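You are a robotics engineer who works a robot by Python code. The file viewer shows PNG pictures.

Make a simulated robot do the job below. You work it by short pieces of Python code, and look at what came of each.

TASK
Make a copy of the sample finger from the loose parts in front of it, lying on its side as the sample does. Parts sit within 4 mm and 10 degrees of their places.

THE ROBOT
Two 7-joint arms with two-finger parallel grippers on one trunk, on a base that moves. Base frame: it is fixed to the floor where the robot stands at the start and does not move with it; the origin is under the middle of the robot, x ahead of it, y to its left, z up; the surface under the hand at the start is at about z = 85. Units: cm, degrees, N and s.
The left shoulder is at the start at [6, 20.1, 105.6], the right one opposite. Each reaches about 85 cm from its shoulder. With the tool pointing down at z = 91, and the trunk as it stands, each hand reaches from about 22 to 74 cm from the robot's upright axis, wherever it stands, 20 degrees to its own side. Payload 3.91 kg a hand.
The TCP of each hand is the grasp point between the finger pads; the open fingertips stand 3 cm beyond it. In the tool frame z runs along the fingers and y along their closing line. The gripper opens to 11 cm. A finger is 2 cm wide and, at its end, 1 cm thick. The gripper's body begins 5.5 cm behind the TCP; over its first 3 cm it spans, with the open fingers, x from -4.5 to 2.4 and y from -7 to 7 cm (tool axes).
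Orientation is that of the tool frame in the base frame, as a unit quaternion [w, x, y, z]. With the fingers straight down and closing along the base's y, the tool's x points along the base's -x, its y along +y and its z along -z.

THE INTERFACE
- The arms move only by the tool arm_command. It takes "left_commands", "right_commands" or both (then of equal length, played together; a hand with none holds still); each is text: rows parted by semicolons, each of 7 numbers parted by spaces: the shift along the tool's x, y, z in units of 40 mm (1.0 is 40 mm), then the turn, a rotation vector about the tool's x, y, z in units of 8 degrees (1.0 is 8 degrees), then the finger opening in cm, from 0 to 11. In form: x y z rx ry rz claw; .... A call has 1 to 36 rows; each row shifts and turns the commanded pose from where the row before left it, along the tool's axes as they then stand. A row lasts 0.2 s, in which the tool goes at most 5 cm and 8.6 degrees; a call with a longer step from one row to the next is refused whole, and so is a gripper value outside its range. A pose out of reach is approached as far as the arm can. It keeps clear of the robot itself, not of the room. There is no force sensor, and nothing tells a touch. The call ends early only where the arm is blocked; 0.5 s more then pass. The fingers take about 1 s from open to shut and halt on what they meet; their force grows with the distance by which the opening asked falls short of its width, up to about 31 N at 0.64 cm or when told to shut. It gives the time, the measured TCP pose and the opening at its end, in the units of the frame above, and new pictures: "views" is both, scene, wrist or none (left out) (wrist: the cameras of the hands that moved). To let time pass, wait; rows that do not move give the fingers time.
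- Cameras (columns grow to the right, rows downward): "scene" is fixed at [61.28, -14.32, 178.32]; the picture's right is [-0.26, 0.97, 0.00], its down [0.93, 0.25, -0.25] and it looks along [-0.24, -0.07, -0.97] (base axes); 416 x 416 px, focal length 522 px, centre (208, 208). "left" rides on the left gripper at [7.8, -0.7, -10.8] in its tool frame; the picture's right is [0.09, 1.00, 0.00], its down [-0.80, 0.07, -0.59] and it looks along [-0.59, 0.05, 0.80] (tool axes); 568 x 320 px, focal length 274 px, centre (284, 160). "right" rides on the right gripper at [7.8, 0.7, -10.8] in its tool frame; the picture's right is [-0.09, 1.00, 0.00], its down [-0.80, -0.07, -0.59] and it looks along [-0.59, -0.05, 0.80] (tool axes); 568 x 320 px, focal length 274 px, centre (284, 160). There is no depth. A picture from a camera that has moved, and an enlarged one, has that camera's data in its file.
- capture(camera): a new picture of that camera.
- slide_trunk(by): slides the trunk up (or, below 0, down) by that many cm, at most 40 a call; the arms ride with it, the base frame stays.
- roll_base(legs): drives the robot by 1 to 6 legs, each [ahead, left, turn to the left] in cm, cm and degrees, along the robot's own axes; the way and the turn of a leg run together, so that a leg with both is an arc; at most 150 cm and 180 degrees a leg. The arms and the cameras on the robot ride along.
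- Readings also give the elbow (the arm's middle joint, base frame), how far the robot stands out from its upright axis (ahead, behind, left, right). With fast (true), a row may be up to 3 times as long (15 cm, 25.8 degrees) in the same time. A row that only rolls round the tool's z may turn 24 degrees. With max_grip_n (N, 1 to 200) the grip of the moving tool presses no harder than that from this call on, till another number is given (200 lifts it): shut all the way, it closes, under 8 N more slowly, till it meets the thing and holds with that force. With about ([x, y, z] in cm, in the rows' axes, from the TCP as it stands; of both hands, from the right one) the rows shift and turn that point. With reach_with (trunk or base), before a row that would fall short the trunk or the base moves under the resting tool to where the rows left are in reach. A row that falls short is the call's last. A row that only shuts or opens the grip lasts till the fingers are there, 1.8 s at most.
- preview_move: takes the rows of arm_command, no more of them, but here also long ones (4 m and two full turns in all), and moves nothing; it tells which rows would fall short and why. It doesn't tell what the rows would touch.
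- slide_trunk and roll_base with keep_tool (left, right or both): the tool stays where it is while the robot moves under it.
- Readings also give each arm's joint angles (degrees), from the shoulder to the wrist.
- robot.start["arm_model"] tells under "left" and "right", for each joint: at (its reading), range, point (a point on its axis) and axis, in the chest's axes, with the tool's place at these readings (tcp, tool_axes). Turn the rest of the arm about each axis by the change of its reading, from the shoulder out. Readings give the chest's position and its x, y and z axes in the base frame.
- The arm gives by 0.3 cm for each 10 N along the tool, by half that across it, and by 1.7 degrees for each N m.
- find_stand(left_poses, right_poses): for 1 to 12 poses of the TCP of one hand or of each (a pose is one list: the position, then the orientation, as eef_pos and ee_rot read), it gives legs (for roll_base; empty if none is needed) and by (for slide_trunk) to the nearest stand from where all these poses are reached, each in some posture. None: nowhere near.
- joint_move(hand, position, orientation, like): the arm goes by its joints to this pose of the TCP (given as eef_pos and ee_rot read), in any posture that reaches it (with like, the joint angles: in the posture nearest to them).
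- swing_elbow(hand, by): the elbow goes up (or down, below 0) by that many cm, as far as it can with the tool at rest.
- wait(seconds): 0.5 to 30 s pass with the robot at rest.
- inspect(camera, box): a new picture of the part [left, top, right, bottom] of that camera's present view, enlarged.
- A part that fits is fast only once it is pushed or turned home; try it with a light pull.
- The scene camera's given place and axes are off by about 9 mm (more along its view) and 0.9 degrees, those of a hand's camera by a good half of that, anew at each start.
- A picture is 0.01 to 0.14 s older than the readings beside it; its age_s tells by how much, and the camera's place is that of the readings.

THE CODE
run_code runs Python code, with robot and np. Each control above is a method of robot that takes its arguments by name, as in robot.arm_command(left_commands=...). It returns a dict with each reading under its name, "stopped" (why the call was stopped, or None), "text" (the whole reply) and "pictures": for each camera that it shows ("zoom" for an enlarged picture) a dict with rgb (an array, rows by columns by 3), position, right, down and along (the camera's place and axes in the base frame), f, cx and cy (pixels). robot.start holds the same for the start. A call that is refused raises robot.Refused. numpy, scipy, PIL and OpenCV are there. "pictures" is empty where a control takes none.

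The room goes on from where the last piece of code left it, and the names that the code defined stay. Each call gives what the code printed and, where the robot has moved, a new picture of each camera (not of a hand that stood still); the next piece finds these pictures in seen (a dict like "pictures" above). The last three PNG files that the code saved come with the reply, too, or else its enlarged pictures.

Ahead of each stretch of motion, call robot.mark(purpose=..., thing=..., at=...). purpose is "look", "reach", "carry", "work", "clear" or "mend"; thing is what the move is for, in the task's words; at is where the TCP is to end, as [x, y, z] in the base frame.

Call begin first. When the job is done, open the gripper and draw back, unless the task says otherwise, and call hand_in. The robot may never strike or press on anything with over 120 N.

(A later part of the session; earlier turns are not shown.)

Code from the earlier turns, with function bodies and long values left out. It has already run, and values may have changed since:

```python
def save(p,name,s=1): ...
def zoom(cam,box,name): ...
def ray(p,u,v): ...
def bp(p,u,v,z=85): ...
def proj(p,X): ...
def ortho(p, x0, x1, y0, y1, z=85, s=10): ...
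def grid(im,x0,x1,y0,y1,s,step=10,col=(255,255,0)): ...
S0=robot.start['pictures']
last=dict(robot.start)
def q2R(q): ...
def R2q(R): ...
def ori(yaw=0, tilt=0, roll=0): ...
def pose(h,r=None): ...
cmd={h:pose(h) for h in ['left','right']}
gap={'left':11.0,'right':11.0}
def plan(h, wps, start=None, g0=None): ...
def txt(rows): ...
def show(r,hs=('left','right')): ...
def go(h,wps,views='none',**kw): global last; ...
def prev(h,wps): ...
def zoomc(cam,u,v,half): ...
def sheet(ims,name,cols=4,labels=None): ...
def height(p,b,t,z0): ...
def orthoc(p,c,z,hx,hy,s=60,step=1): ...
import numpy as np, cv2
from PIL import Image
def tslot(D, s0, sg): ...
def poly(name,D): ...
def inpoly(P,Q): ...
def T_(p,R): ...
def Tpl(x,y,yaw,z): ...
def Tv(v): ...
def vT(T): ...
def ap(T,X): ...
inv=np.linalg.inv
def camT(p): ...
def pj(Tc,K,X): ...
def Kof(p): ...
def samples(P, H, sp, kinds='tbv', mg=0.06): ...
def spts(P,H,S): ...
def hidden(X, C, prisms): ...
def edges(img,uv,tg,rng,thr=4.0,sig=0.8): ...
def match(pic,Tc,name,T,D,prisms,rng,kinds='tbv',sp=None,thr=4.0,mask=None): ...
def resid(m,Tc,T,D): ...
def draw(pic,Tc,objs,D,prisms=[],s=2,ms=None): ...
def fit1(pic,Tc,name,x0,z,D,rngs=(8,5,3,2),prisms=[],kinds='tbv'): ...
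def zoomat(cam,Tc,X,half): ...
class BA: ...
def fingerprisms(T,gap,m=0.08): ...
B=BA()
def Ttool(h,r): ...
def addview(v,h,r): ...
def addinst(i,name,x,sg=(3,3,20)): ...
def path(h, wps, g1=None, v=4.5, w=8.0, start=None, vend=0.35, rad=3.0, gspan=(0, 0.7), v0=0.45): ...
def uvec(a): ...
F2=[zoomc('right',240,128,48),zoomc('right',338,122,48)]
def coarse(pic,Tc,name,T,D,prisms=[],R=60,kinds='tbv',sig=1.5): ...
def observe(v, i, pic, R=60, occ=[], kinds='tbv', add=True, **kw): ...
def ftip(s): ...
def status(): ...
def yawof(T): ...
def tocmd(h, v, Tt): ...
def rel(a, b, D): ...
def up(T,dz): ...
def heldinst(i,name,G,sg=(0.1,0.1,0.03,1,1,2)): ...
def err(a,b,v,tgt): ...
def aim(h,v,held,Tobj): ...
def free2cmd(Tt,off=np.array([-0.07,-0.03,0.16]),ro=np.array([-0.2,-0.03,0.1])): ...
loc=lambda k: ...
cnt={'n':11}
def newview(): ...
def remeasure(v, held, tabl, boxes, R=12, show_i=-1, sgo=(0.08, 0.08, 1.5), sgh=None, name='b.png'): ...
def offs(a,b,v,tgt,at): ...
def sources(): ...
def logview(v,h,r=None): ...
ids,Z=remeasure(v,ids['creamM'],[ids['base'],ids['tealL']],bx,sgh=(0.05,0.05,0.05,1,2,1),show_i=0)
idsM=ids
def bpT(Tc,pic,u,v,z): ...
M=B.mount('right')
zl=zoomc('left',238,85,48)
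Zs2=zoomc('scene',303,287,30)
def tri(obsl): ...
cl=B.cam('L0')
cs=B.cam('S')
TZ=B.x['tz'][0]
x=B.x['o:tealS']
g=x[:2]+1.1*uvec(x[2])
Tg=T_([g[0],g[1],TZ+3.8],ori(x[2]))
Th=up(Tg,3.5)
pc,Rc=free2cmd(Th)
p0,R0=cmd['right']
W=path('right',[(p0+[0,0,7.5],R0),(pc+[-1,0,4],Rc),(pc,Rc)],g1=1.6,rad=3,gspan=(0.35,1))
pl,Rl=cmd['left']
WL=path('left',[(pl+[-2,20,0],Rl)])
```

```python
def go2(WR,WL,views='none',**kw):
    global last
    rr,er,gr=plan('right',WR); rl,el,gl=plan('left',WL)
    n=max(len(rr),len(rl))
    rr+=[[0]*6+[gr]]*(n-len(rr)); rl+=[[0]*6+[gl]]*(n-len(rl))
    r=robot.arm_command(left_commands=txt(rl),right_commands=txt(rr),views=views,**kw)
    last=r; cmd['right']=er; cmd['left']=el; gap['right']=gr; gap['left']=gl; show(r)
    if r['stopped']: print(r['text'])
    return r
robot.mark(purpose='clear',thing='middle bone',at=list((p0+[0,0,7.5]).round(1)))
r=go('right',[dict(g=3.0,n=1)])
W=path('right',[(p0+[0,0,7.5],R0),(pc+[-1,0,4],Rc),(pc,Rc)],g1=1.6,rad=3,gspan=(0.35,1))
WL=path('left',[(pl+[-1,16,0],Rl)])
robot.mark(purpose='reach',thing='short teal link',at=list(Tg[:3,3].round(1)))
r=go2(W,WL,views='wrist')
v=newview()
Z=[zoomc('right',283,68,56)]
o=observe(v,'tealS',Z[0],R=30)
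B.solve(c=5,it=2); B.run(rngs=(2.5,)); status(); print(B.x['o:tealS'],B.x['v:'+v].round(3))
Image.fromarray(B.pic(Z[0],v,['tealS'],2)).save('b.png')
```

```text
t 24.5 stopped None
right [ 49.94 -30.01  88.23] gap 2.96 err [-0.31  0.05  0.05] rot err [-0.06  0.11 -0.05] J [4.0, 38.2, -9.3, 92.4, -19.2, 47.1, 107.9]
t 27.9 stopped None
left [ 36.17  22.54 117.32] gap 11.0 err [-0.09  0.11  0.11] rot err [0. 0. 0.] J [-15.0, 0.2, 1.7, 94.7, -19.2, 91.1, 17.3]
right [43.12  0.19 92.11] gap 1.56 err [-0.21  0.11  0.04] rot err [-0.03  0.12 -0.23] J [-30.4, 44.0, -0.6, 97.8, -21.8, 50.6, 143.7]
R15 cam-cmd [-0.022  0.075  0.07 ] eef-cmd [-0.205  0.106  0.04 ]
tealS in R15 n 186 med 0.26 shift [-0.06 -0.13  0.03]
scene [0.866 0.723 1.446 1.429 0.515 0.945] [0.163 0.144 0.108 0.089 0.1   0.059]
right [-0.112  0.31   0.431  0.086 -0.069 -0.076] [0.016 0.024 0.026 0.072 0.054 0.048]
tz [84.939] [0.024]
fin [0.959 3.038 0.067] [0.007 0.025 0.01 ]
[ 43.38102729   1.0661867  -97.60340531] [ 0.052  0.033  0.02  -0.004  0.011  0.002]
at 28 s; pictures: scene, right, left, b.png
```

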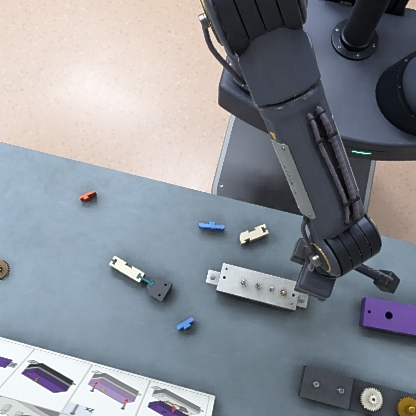

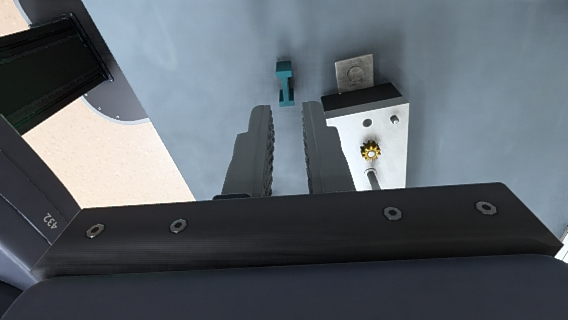

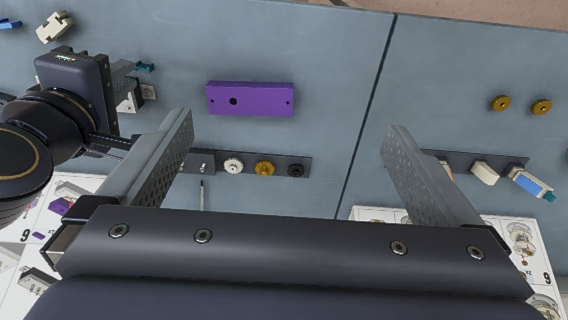

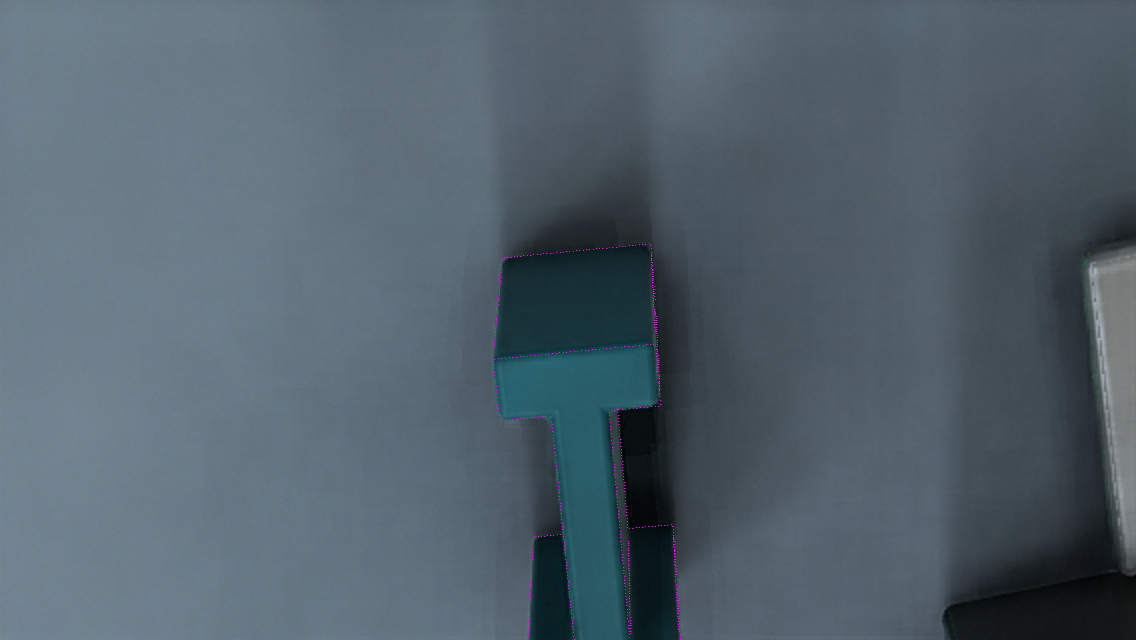

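```python
def scenefit(tag,src,R=6):
    # src: name -> world pose guess (x,y,yaw); new resting instances fitted in enlarged scene pictures
    ids={}
    for nm,x in src.items(): ids[nm]=nm+'#'+tag; addinst(ids[nm],nm,x,(0.3,0.3,4))
    n0=len(B.obs); Zs={}
    for nm,i in ids.items():
        T=B.obj(i); c=ap(T,[-1.8 if nm=='base' else 0,0,1]); Zs[nm]=zoomat('scene',B.cam('S'),c,28)
        B.obs.append(dict(v='S',i=i,pic=Zs[nm],occ=[j for j in ids.values() if j!=i]))
    B.run(B.obs[n0:],rngs=(R,4,3,2,2),free=lambda k:k[:2]=='o:'); B.report(B.obs[n0:])
    for nm,i in ids.items(): print(nm,B.x['o:'+i].round(3),(B.x['o:'+i]-B.x0['o:'+i]).round(2))
    return ids,Zs
def xyy(i,v=None):
    T=B.obj(i,v); return np.array([T[0,3],T[1,3],yawof(T)])
A1,Zs=scenefit('1',{'base':xyy(idsM['base']),'tealL':xyy('tealL@R13'),'creamM':xyy(idsM['creamM'],'R14')})
sheet([B.pic(z,'S',list(A1.values()),2) for z in [Zs['tealL'],Zs['creamM']]],'a.png',2)
TZ=B.x['tz'][0]; x=B.x['o:tealS']; g=x[:2]+1.1*uvec(x[2])
Tg=T_([g[0],g[1],TZ+3.8],ori(x[2])); pc,Rc=tocmd('right',v,Tg); print(pc-cmd['right'][0])
W=path('right',[(pc,Rc)],v=2)+[dict(g=0,n=1)]
r=go('right',W,views='wrist',max_grip_n=10)
v=newview()
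Z=[zoomc('right',285,102,64)]
addinst('tealS_g','tealS',B.x['o:tealS'])
o=observe(v,'tealS_g',Z[0],R=20); B.solve([o],loc,c=3); B.run([o],rngs=(3,2),free=loc)
G=inv(B.tool(v))@B.obj('tealS_g'); print(G.round(3))
Image.fromarray(B.pic(Z[0],v,['tealS_g'],2)).save('b.png')
```

```text
S base#1 198 med 0.25 | S tealL#1 84 med 0.35 | S creamM#1 322 med 0.21 | 
base [  51.439  -25.899 -105.825] [ 0.    0.02 -0.13]
tealL [  51.268  -26.605 -105.723] [ 0.05 -0.    1.53]
creamM [  50.164  -30.272 -106.334] [ 0.01 -0.04  0.06]
[-0.08537751 -0.21963896 -3.40991627]
t 30.1 stopped None
right [ 4.314e+01 -4.000e-02  8.880e+01] gap 0.88 err [-0.1   0.1   0.14] rot err [-0.43 -0.01 -0.14] J [-30.4, 47.6, -2.2, 99.2, -23.0, 45.5, 144.3]
R16 cam-cmd [-0.173  0.026  0.162] eef-cmd [-0.1    0.095  0.14 ]
tealS_g in R16 n 167 med 0.53 shift [-0.18 -0.01  0.01]
[[-0.996  0.092 -0.007  1.175]
 [ 0.092  0.996  0.004 -0.094]
 [ 0.007  0.004 -1.     3.876]
 [ 0.     0.     0.     1.   ]]
at 30 s; pictures: scene, right, a.png, b.png
```

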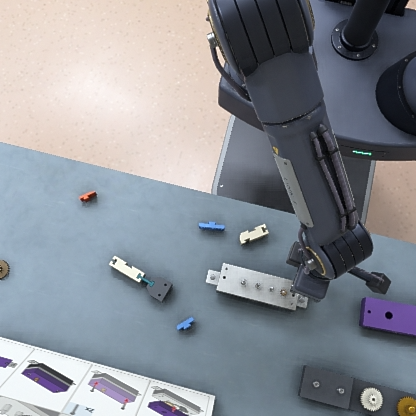

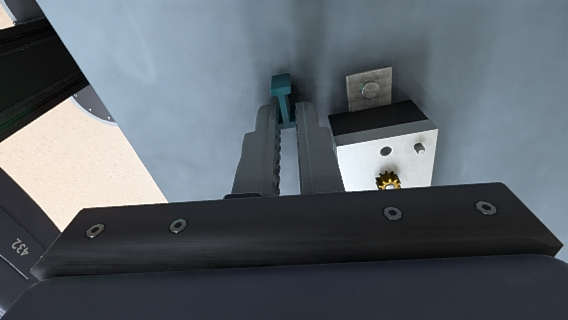

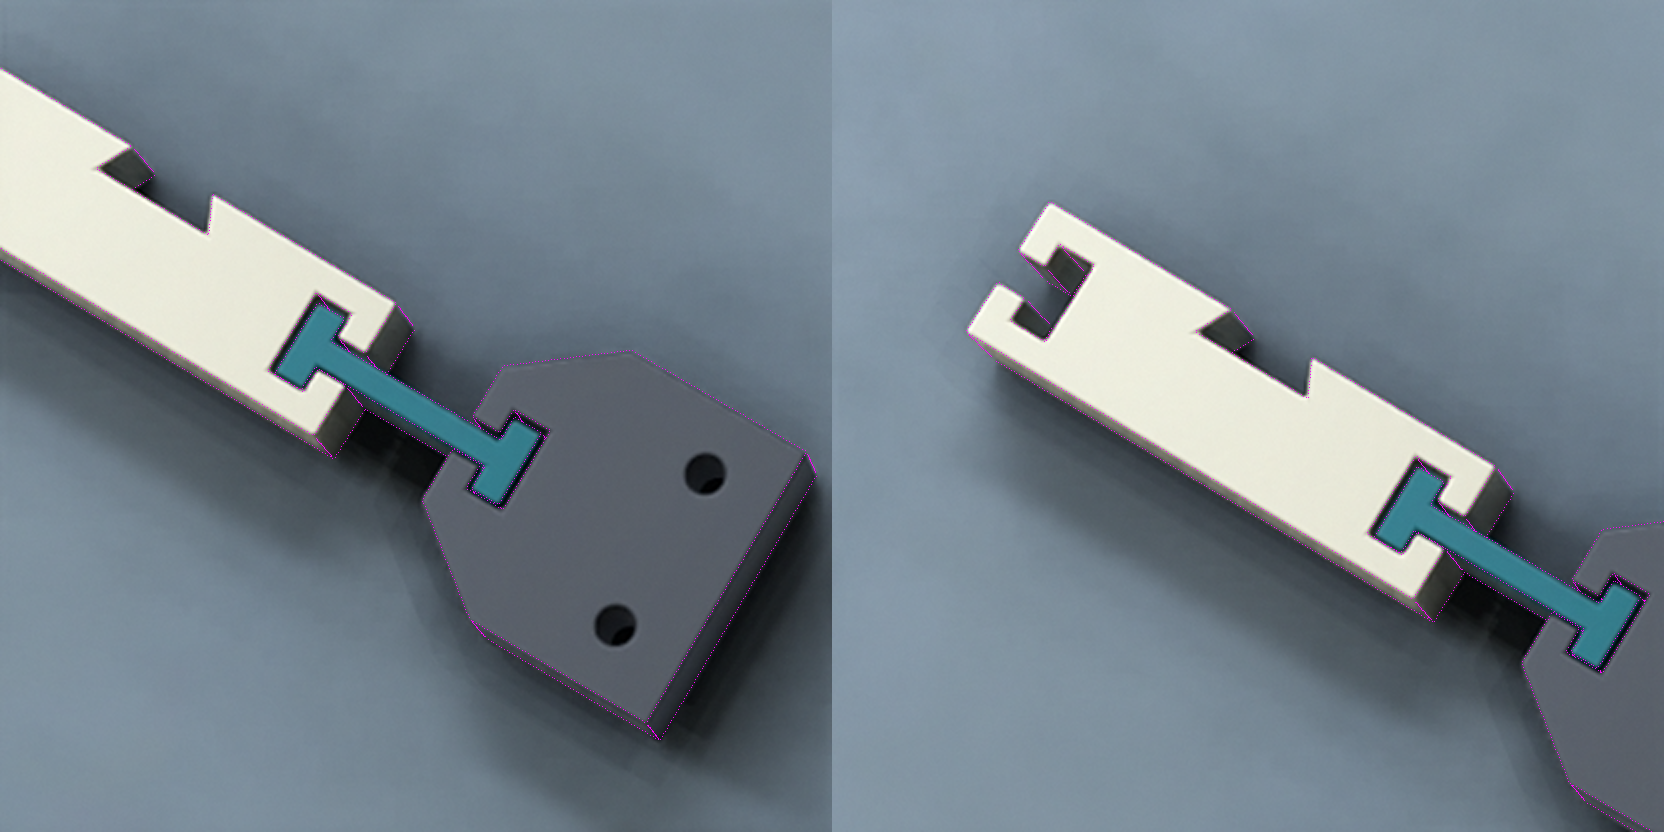

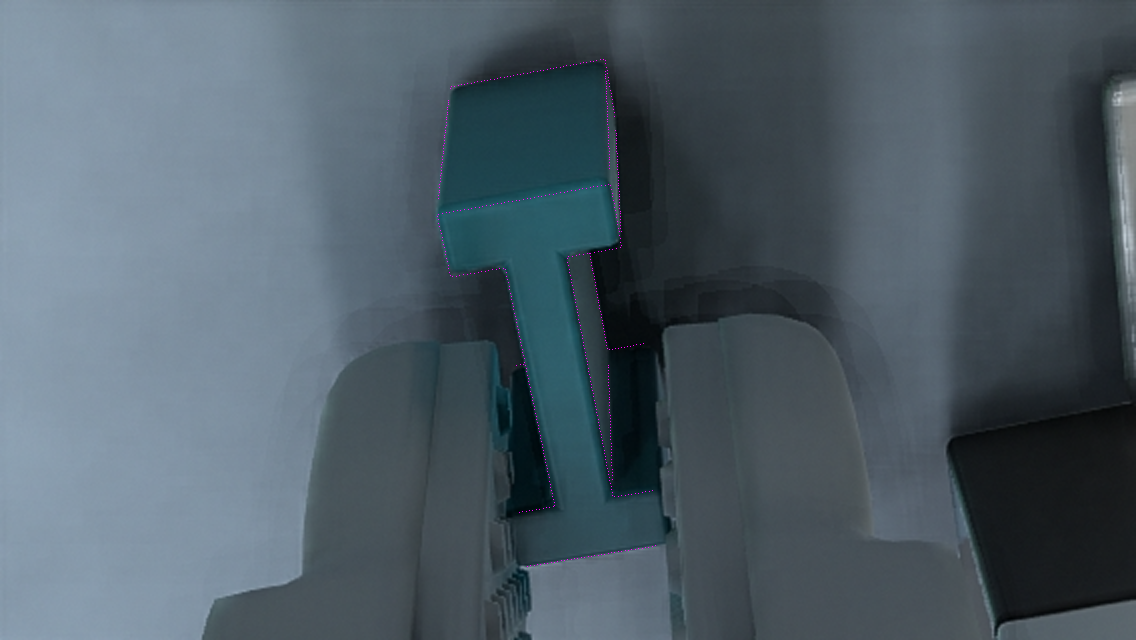

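```python
Tl=B.obj(A1['creamM'])@Tpl(*rel('creamM','tealS',B.D()),0)
Gm=G@Tpl(0.94,0,0,0)@Tpl(0,0,-2.5,0)@Tpl(-0.94,0,0,0); print(Gm.round(3))
Tt=up(Tl,2.5)@inv(Gm); pc,Rc=free2cmd(Tt); p0,R0=cmd['right']
W=path('right',[(p0+[0,0,7.5],R0),(pc+[-0.5,2,4.5],Rc),(pc+[0,0,1.5],Rc),(pc,Rc)],g1=0,rad=2.5,vend=0.2)
prev('right',W)
robot.mark(purpose='carry',thing='short teal link',at=list((Tt[:3,3]-[0,0,2.5]).round(1)))
r=go('right',W,views='wrist')
v=newview()
Z=[zoomc('right',285,102,64),zoomc('right',281,45,80),zoomc('right',283,80,48)]
n0=len(B.obs)
heldinst('tealS_h','tealS',Gm,sg=(0.1,0.1,0.03,1,1.5,4))
observe(v,'tealS_h',Z[0],R=15); observe(v,A1['creamM'],Z[1],R=20,occ=['tealS_h',A1['tealL']])
B.solve(B.obs[n0:],loc,c=5,it=3)
observe(v,'tealS_h',Z[2],R=0); observe(v,A1['creamM'],Z[2],R=0,occ=['tealS_h'])
B.run(rngs=(3,2)); B.report(B.obs[n0:]); print(B.x['v:'+v].round(3),B.x['o:tealS_h'].round(3))
d=offs(A1['creamM'],'tealS_h',v,rel('creamM','tealS',B.D()),np.array([-0.94,0,0]))
sheet([B.pic(z,v,['tealS_h',A1['creamM']],2) for z in Z[1:]],'b.png',1)
```

```text
[[-0.999  0.049 -0.007  1.177]
 [ 0.049  0.999  0.004 -0.053]
 [ 0.007  0.004 -1.     3.876]
 [ 0.     0.     0.     1.   ]]
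13 every row is in reach
t 33.8 stopped None
right [ 48.86 -34.63  91.34] gap 0.88 err [-0.07 -0.02  0.18] rot err [-0.29 -0.17  0.17] J [7.8, 32.9, -9.8, 91.8, -18.6, 51.2, 104.5]
R17 cam-cmd [-0.108  0.024  0.323] eef-cmd [-0.074 -0.019  0.177]
tealS_h in R17 n 169 med 0.21 shift [-0.04 -0.   -0.02]
creamM#1 in R17 n 182 med 0.17 shift [ 0.01 -0.01  0.09]
tealS_h in R17 n 110 med 0.22 shift [-0.01 -0.01 -0.05]
creamM#1 in R17 n 110 med 0.15 shift [0.01 0.03 0.08]
R17 tealS_h 170 med 0.24 | R17 creamM#1 186 med 0.21 | R17 tealS_h 113 med 0.22 | R17 creamM#1 111 med 0.26 | 
[ 0.011 -0.01   0.054  0.004 -0.005 -0.011] [ 0.018 -0.038 -0.007  0.039 -0.671  2.455]
offset s,t,z [-0.035 -0.05   2.529] rot [ 0.23 -0.82  2.49]
at the joint [-0.034 -0.091  2.515]
at 34 s; pictures: scene, right, b.png
```

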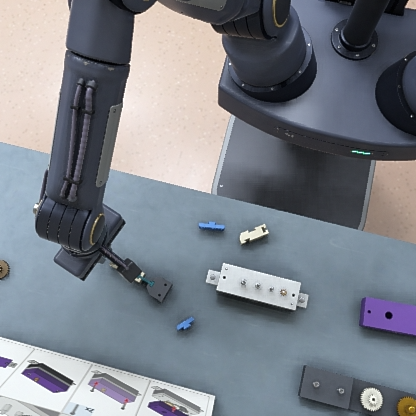

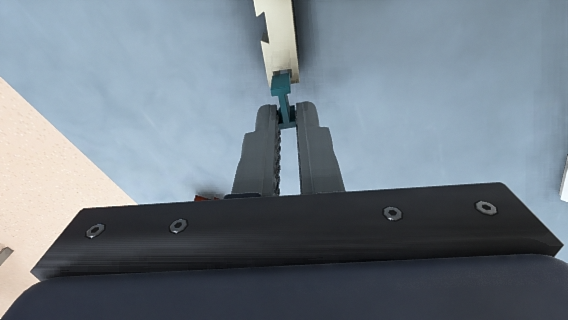

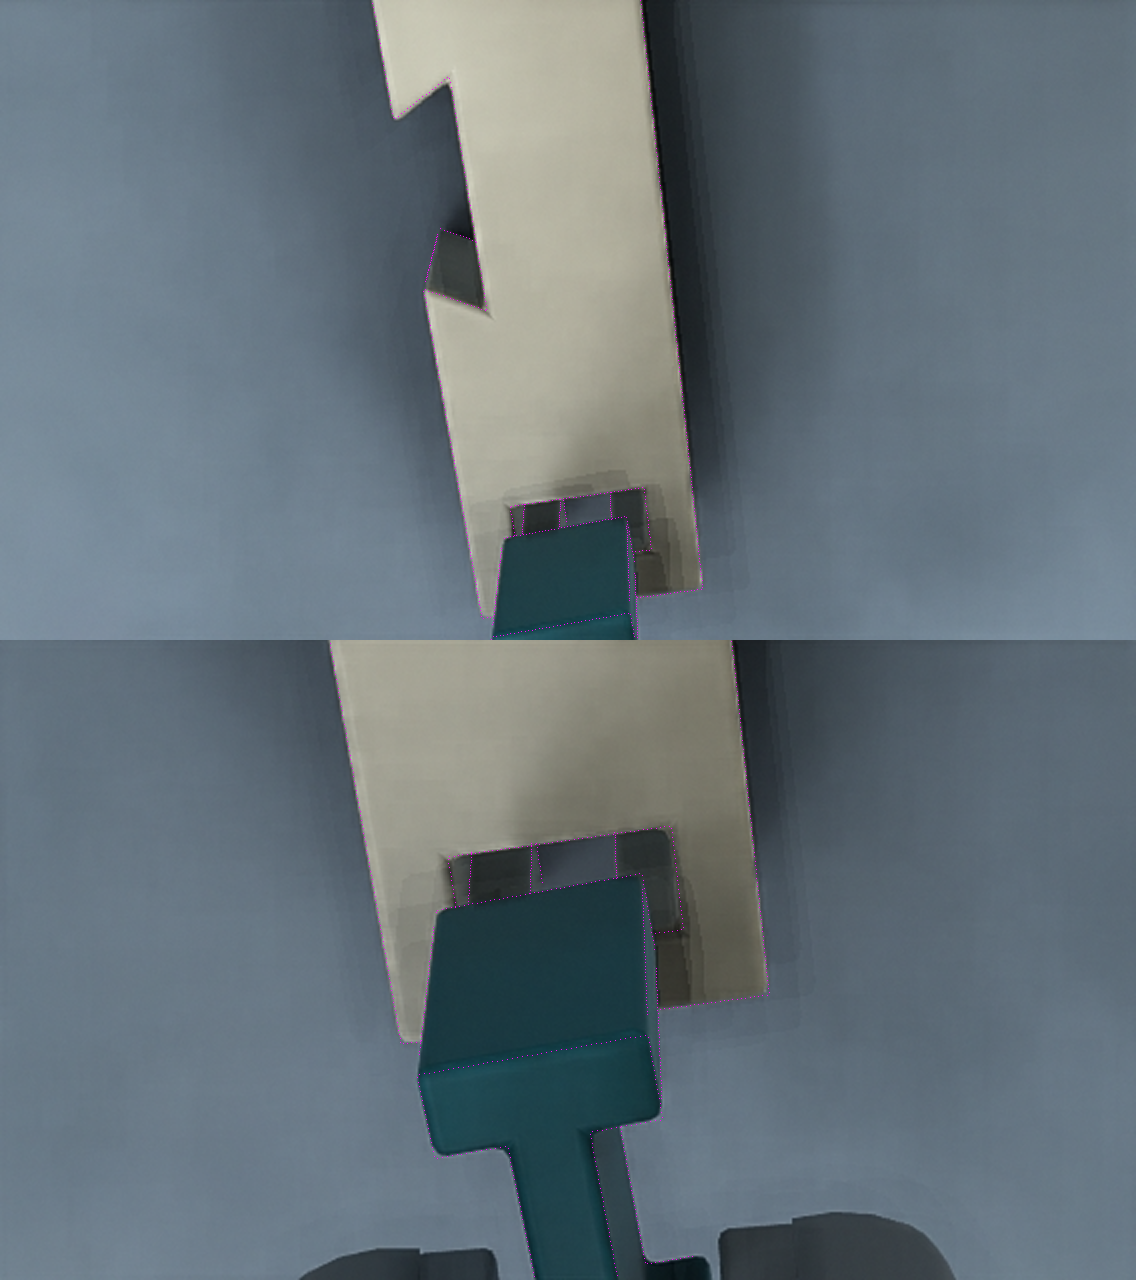

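```python
Tl=B.obj(A1['creamM'])@Tpl(*rel('creamM','tealS',B.D()),0)
(pc,Rc),Tt=aim('right',v,'tealS_h',up(Tl,2.14)); print(pc-cmd['right'][0])
r=go('right',[dict(p=pc,R=Rc,n=2)],views='wrist')
v=newview()
def restatic(v,held,tabl,boxes,R=12,show_i=-1,name='b.png'):
    n0=len(B.obs); ids={B.inst[i]['name']:i for i in tabl+[held]}; Z=[]
    for (u,w,hf,names) in boxes:
        z=zoomc('right',u,w,hf); Z.append(z)
        for nm in names:
            o=observe(v,ids[nm],z,R=0 if ids[nm]==held else R,occ=[j for j in ids.values() if j!=ids[nm]])
    B.solve(B.obs[n0:],lambda k:k=='v:'+v,c=5,it=3); B.run(B.obs[n0:],rngs=(4,3),free=lambda k:k=='v:'+v)
    rel_=[o for o in B.obs if o['i'] in ids.values()]
    B.run(rel_,rngs=(2,2),free=loc); B.report(B.obs[n0:]); print(v,B.x['v:'+v].round(3),B.x['o:'+held].round(3))
    Image.fromarray(B.pic(Z[show_i],v,list(ids.values()),3)).save(name); return Z
bx=[(285,102,64,['tealS']),(281,45,80,['creamM']),(283,80,48,['tealS','creamM'])]
Z=restatic(v,'tealS_h',[A1['creamM']],bx)
d=offs(A1['creamM'],'tealS_h',v,rel('creamM','tealS',B.D()),np.array([-0.94,0,0]))
```

```text
[-0.01098823 -0.09099649 -0.40505574]
t 34.7 stopped None
right [ 48.69 -34.71  90.9 ] gap 0.88 err [-0.23 -0.01  0.14] rot err [-0.06 -0.1  -0.04] J [8.6, 33.3, -9.8, 91.7, -17.1, 50.7, 105.4]
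R18 cam-cmd [-0.183  0.049  0.147] eef-cmd [-0.233 -0.008  0.142]
tealS_h in R18 n 174 med 0.23 shift [-0. -0. -0.]
creamM#1 in R18 n 247 med 0.27 shift [-0.04  0.01  0.  ]
tealS_h in R18 n 111 med 0.19 shift [-0.   -0.   -0.01]
creamM#1 in R18 n 133 med 0.26 shift [-0.04  0.01  0.  ]
R18 tealS_h 167 med 0.22 | R18 creamM#1 248 med 0.17 | R18 tealS_h 108 med 0.22 | R18 creamM#1 133 med 0.31 | 
R18 [ 0.002  0.036  0.012 -0.067  0.005 -0.025] [ 0.018 -0.038 -0.009  0.035 -0.685  2.445]
offset s,t,z [-2.000e-03 -1.400e-02  2.083e+00] rot [0.06 0.25 0.01]
at the joint [-2.000e-03 -1.500e-02  2.087e+00]
at 35 s; pictures: scene, right, b.png
```

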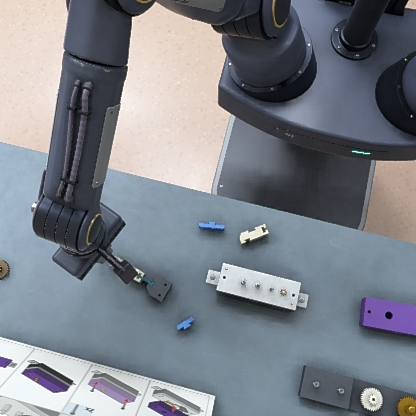

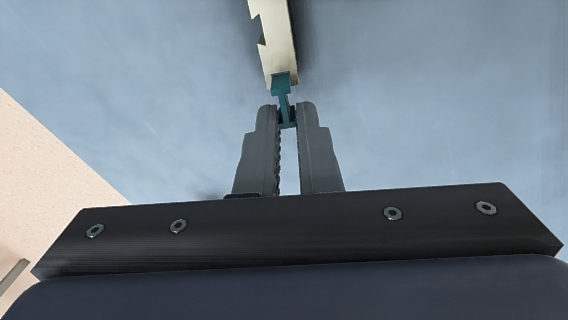

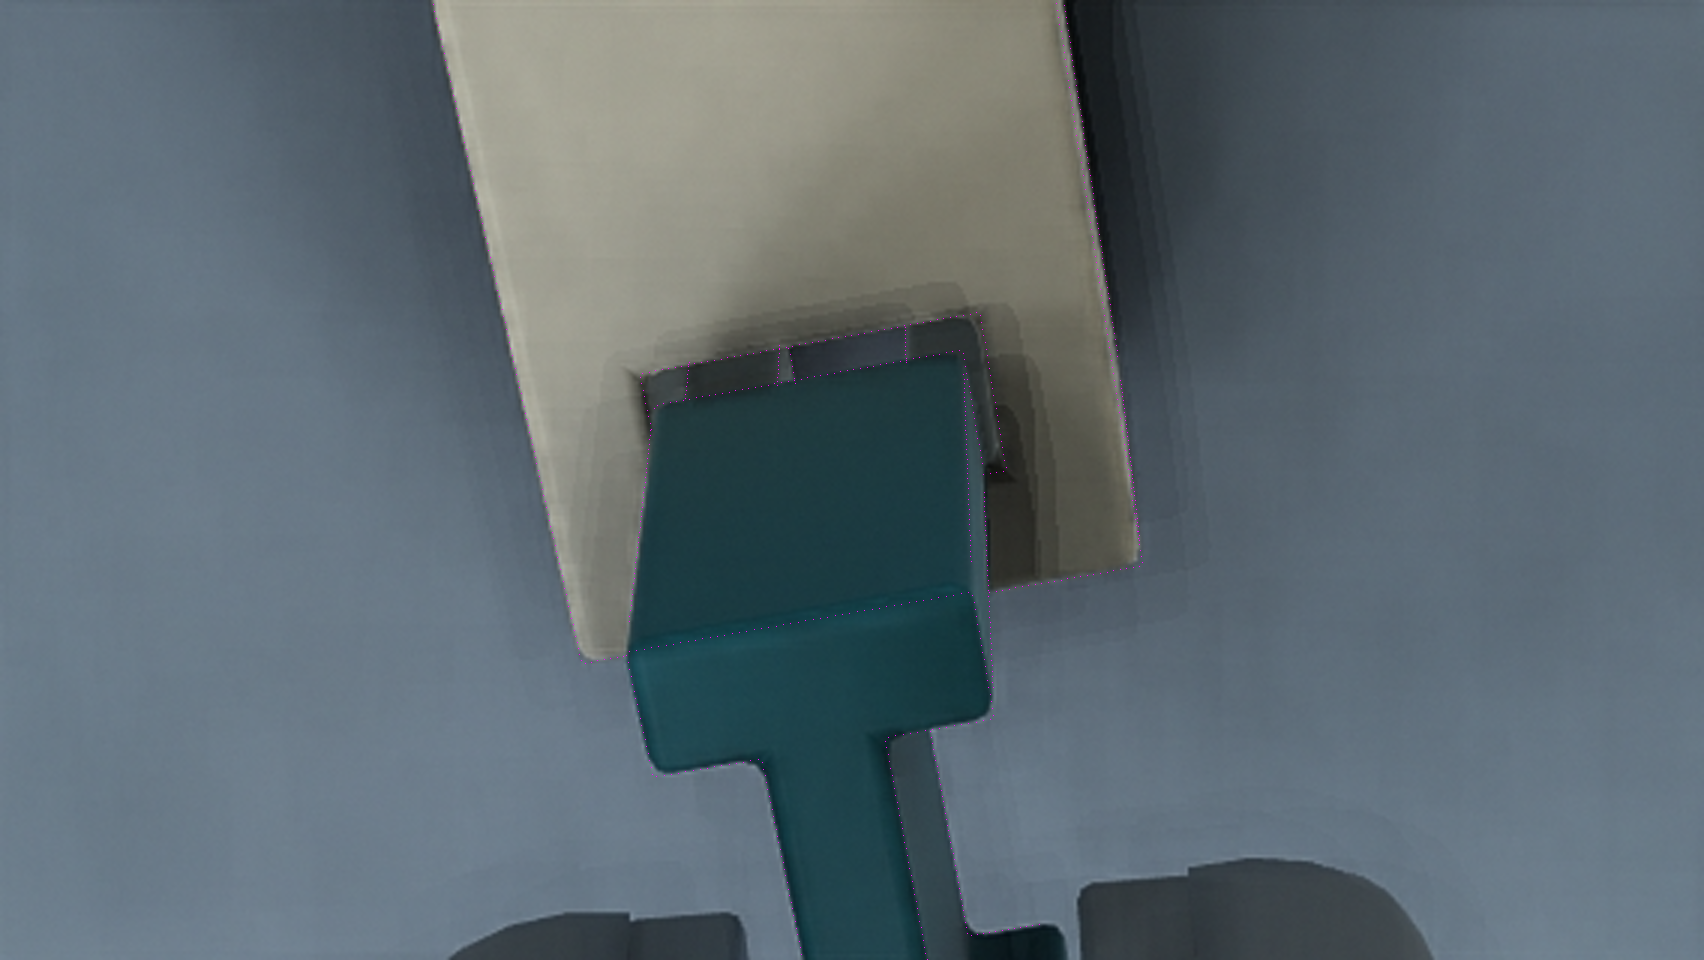

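```python
def insert(held,tabl,bx,z0,first=0.6,zend=0.0,what='',show_i=-1):
    pc,Rc=cmd['right']
    robot.mark(purpose='work',thing=what,at=list((B.tool('R%d'%cnt['n'])[:3,3]-[0,0,z0-zend]).round(1)))
    r=go('right',[dict(p=pc-[0,0,first],n=3)],views='wrist'); v=newview()
    ids,Z=remeasure(v,held,tabl,bx,sgh=(0.05,0.05,0.05,1,2,2),show_i=show_i,name='a.png')
    h=ids[B.inst[held]['name']]; x=B.x['o:'+h]; print('shift in hand',x.round(3))
    if np.abs(x[:3]).max()>0.04 or np.abs(x[3:5]).max()>1.0:
        print('STOP: part moved in the hand'); return ids,Z,v
    rest=z0-first-zend
    W=[dict(p=pc-[0,0,z0-zend-0.35],n=2),dict(p=pc-[0,0,z0-zend],n=2)] if rest>0.6 else [dict(p=pc-[0,0,z0-zend],n=2)]
    r=go('right',W,views='wrist'); v=newview()
    ids,Z=remeasure(v,h,[j for j in ids.values() if j!=h],bx,sgh=(0.05,0.05,0.05,1,2,2),show_i=show_i,R=16)
    return ids,Z,v
bx=[(285,102,64,['tealS']),(281,50,85,['creamM']),(283,85,48,['tealS','creamM'])]
ids,Z,v=insert('tealS_h',[A1['creamM']],bx,2.085,what='short teal link into the middle bone')
d=offs(ids['creamM'],ids['tealS'],v,rel('creamM','tealS',B.D()),np.array([-0.94,0,0]))
```

```text
t 35.7 stopped None
right [ 48.79 -34.62  90.38] gap 0.88 err [-0.13  0.08  0.22] rot err [-0.06 -0.1  -0.04] J [8.8, 34.0, -9.9, 91.7, -17.2, 49.9, 105.4]
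R19 cam-cmd [0.055 0.071 0.256] eef-cmd [-0.133  0.082  0.222]
R19 tealS_h@R19 155 med 0.17 | R19 creamM@R19 230 med 0.15 | R19 tealS_h@R19 114 med 0.21 | R19 creamM@R19 119 med 0.12 | 
R19 [-0.022 -0.014  0.019 -0.013 -0.007 -0.003] {'creamM': [0.054, 0.038, 0.138], 'tealS': [0.008, 0.0, -0.009, -0.001, -0.16, -0.035]}
shift in hand [ 0.008  0.    -0.009 -0.001 -0.16  -0.035]
t 36.9 stopped None
right [ 48.86 -34.72  88.84] gap 0.88 err [-0.06 -0.02  0.17] rot err [ 0.04 -0.03 -0.04] J [9.2, 35.6, -10.2, 92.2, -17.2, 47.8, 105.4]
R20 cam-cmd [-0.145 -0.133  0.188] eef-cmd [-0.063 -0.018  0.167]
R20 tealS_h@R20 91 med 0.35 | R20 creamM@R20 241 med 0.16 | R20 tealS_h@R20 65 med 0.35 | R20 creamM@R20 161 med 0.15 | 
R20 [ 0.033 -0.006  0.01  -0.055  0.007 -0.002] {'creamM': [-0.016, -0.084, -0.087], 'tealS': [-0.011, -0.003, -0.008, -0.086, -1.999, 0.544]}
offset s,t,z [ 0.003 -0.046  0.013] rot [-0.13 -1.78  0.6 ]
at the joint [ 0.003 -0.056 -0.016]
at 37 s; pictures: scene, right, a.png, b.png
```

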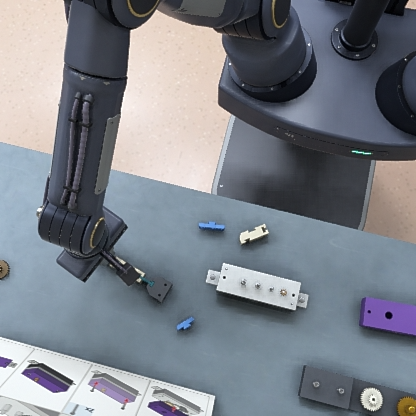

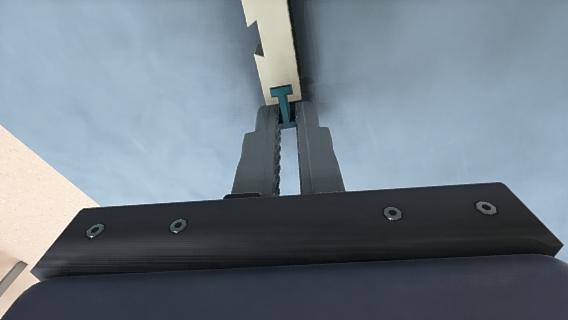

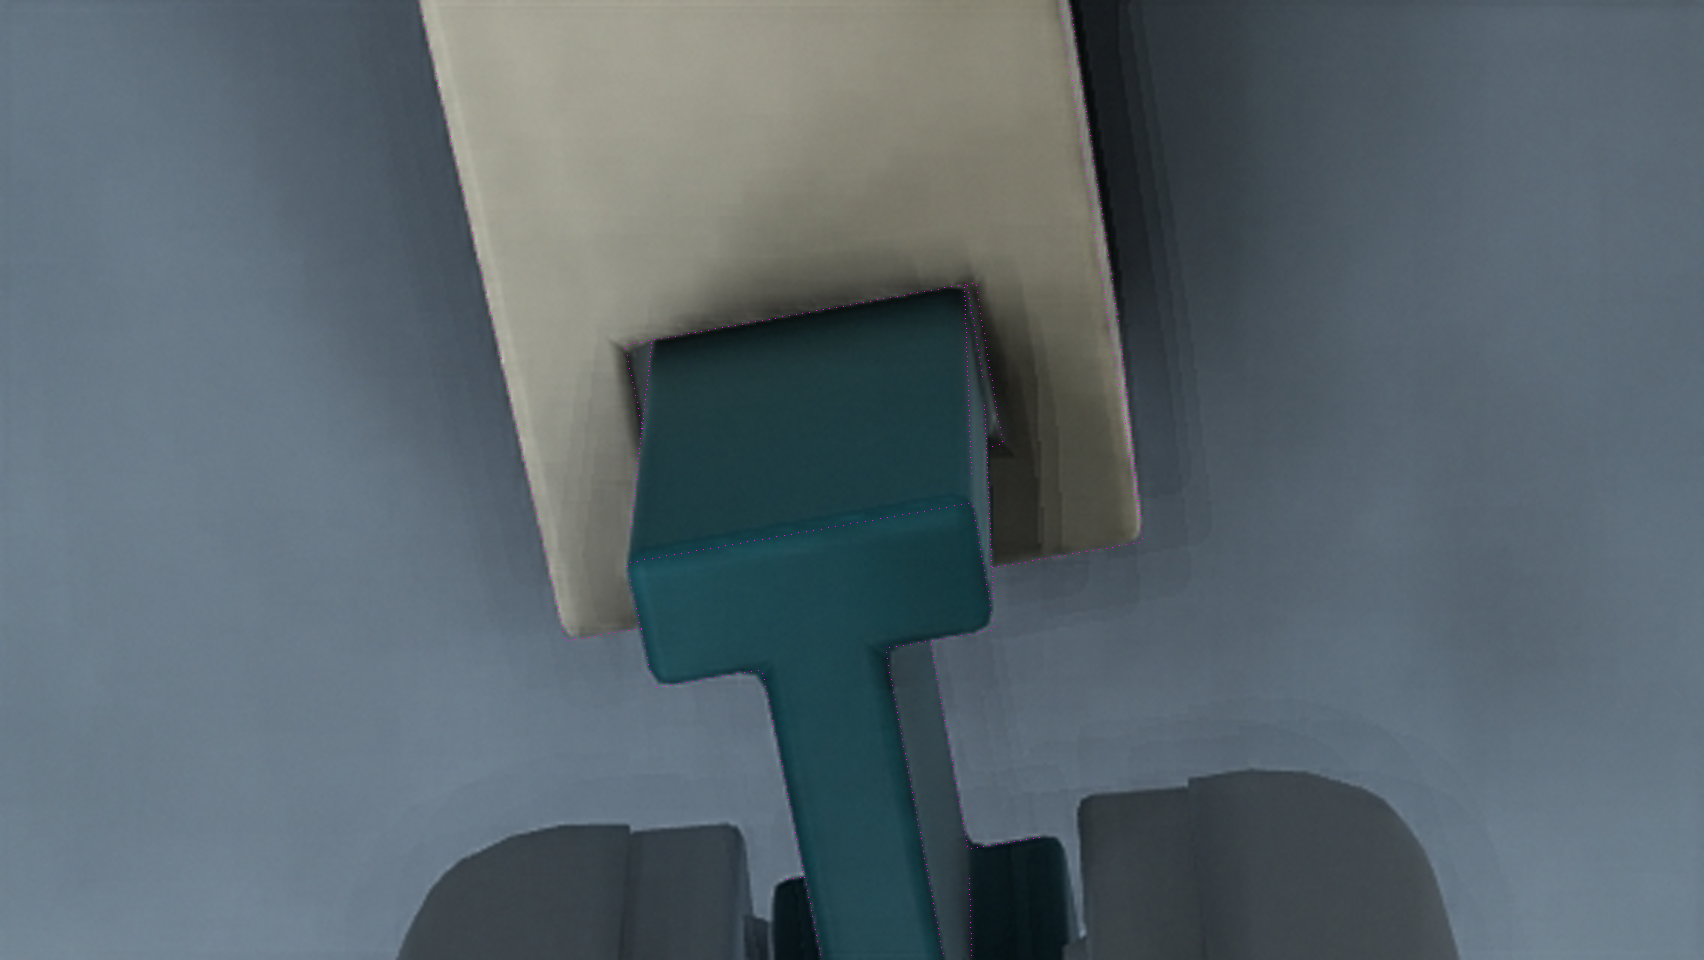

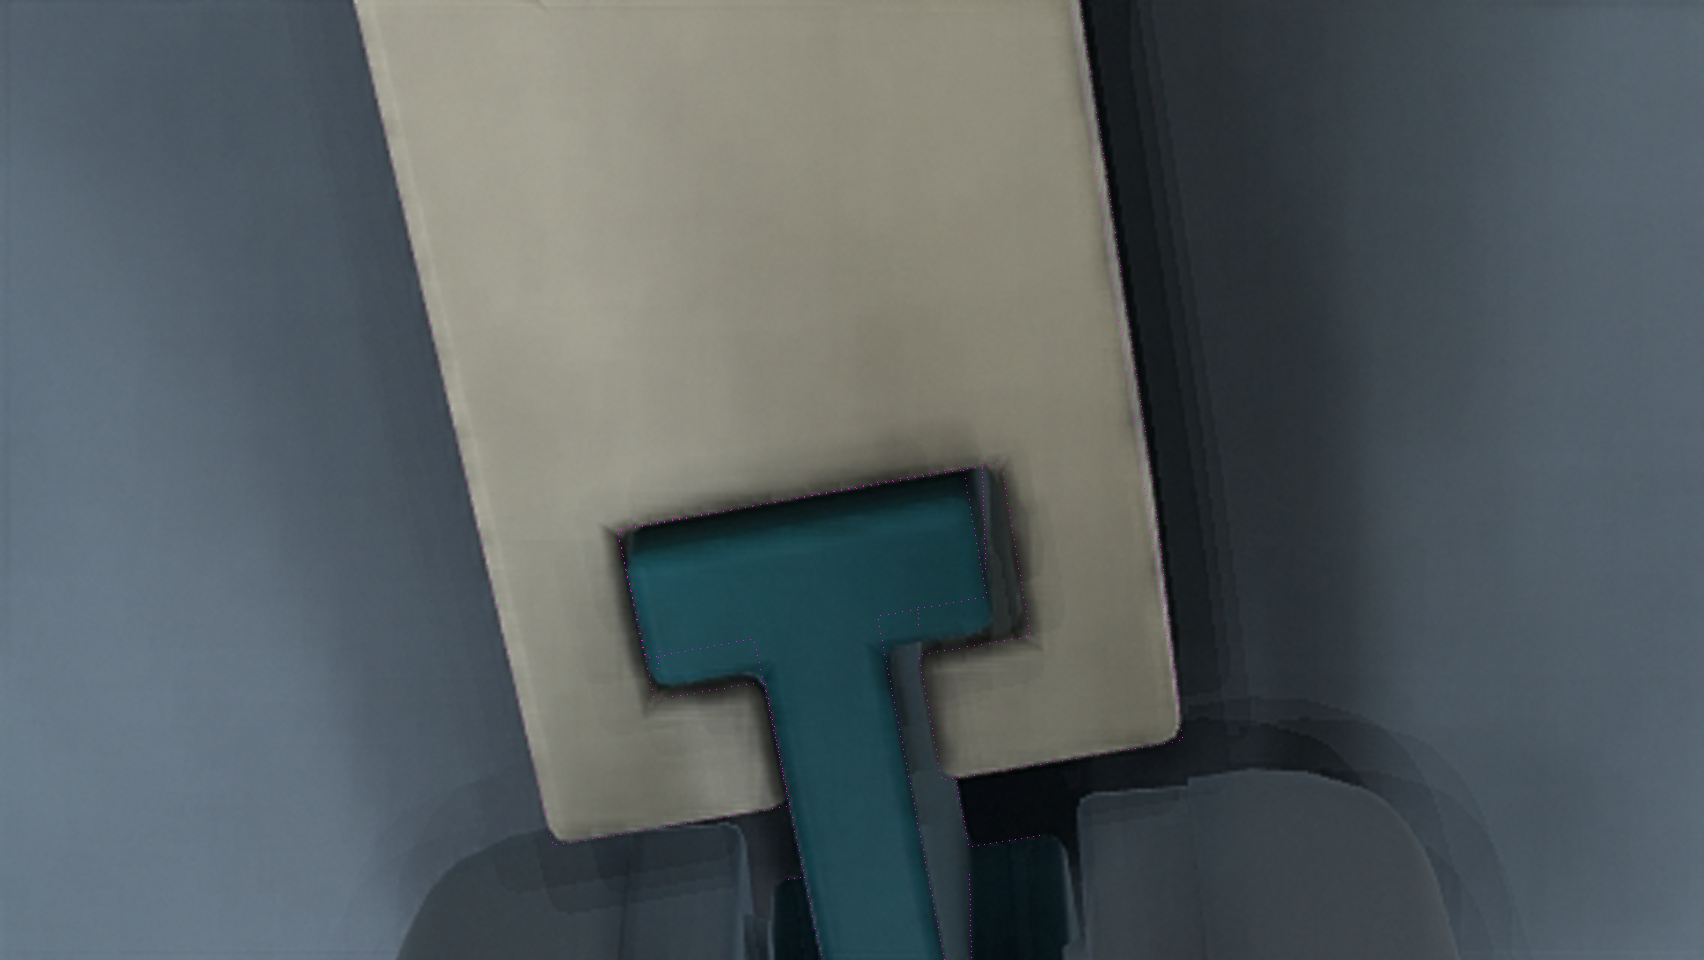

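```python
B.obs=[o for o in B.obs if o['i']!='tealS_h@R20']
xS=xyy('tealS_h@R19','R20'); xM=xyy(ids['creamM'])
TZ=B.x['tz'][0]; x=B.x['o:creamT']; print(x)
Tg=T_([x[0],x[1],TZ+3.5],ori(x[2])); pc,Rc=free2cmd(Tg,off=np.array([-0.06,0.03,0.15])); p0,R0=cmd['right']
robot.mark(purpose='clear',thing='short teal link',at=list((p0+[0,0,4.5]).round(1)))
r=go('right',[dict(g=2.2,n=1)])
W=path('right',[(p0+[0,0,4.7],R0),(pc+[0,0,5],Rc),(pc,Rc)],g1=3.4,rad=2.5,gspan=(0.3,1))
prev('right',W)
robot.mark(purpose='reach',thing='tip bone (short cream part)',at=list(Tg[:3,3].round(1)))
r=go('right',W,views='wrist')
v=newview()
Z=[zoomc('right',283,95,56),zoomc('right',287,150,60)]
for z in Z: observe(v,'creamT',z,R=30)
A2,Zs=scenefit('2',{'base':B.x['o:'+A1['base']],'tealL':B.x['o:'+A1['tealL']],'creamM':xM,'tealS':xS})
B.solve(c=5,it=2); B.run(rngs=(2.5,)); status(); print(B.x['o:creamT'],B.x['v:'+v].round(3)); print((inv(B.tool(v))@B.obj('creamT')).round(3))
sheet([B.pic(z,'S',list(A2.values()),2) for z in [Zs['tealL'],Zs['tealS']]],'a.png',2)
sheet([B.pic(z,v,['creamT'],2) for z in Z],'b.png',1)
```

```text
[ 38.76935879 -10.38412824 -54.43807021]
t 37.4 stopped None
right [ 48.7  -34.69  88.87] gap 2.18 err [-0.22  0.01  0.2 ] rot err [ 0.04 -0.03 -0.04] J [9.3, 35.6, -10.2, 92.1, -17.1, 47.9, 105.3]
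11 every row is in reach
t 40.6 stopped None
right [ 38.69 -10.35  88.44] gap 3.37 err [-0.14  0.06  0.14] rot err [-0.41 -0.18 -0.13] J [-15.0, 35.5, 3.2, 116.9, -34.7, 39.1, 101.7]
R21 cam-cmd [-0.16  -0.012  0.161] eef-cmd [-0.139  0.064  0.145]
creamT in R21 n 247 med 0.27 shift [-0.05 -0.04 -0.04]
creamT in R21 n 193 med 0.32 shift [-0.05 -0.04 -0.05]
S base#2 198 med 0.16 | S tealL#2 83 med 0.47 | S creamM#2 300 med 0.22 | S tealS#2 98 med 0.27 | 
base [  51.439  -25.907 -105.831] [-0.   -0.01 -0.02]
tealL [  51.269  -26.612 -105.65 ] [-0.   -0.    0.13]
creamM [  50.183  -30.235 -106.301] [-0.02  0.09  0.04]
tealS [  49.249  -33.528 -107.048] [ 0.05  0.07 -0.76]
scene [0.988 0.625 1.43  1.377 0.439 0.945] [0.138 0.122 0.096 0.075 0.084 0.052]
right [-0.13   0.339  0.431  0.18  -0.008 -0.075] [0.014 0.022 0.024 0.064 0.047 0.045]
tz [84.951] [0.021]
fin [0.958 3.032 0.067] [0.007 0.024 0.01 ]
[ 38.75401492 -10.38693715 -54.3892052 ] [ 0.006  0.056 -0.053  0.008  0.048  0.012]
[[-1.000e+00  2.000e-03 -3.000e-03 -2.000e-03]
 [ 2.000e-03  1.000e+00  5.000e-03 -3.500e-02]
 [ 3.000e-03  5.000e-03 -1.000e+00  3.562e+00]
 [ 0.000e+00  0.000e+00  0.000e+00  1.000e+00]]
at 41 s; pictures: scene, right, a.png, b.png
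```

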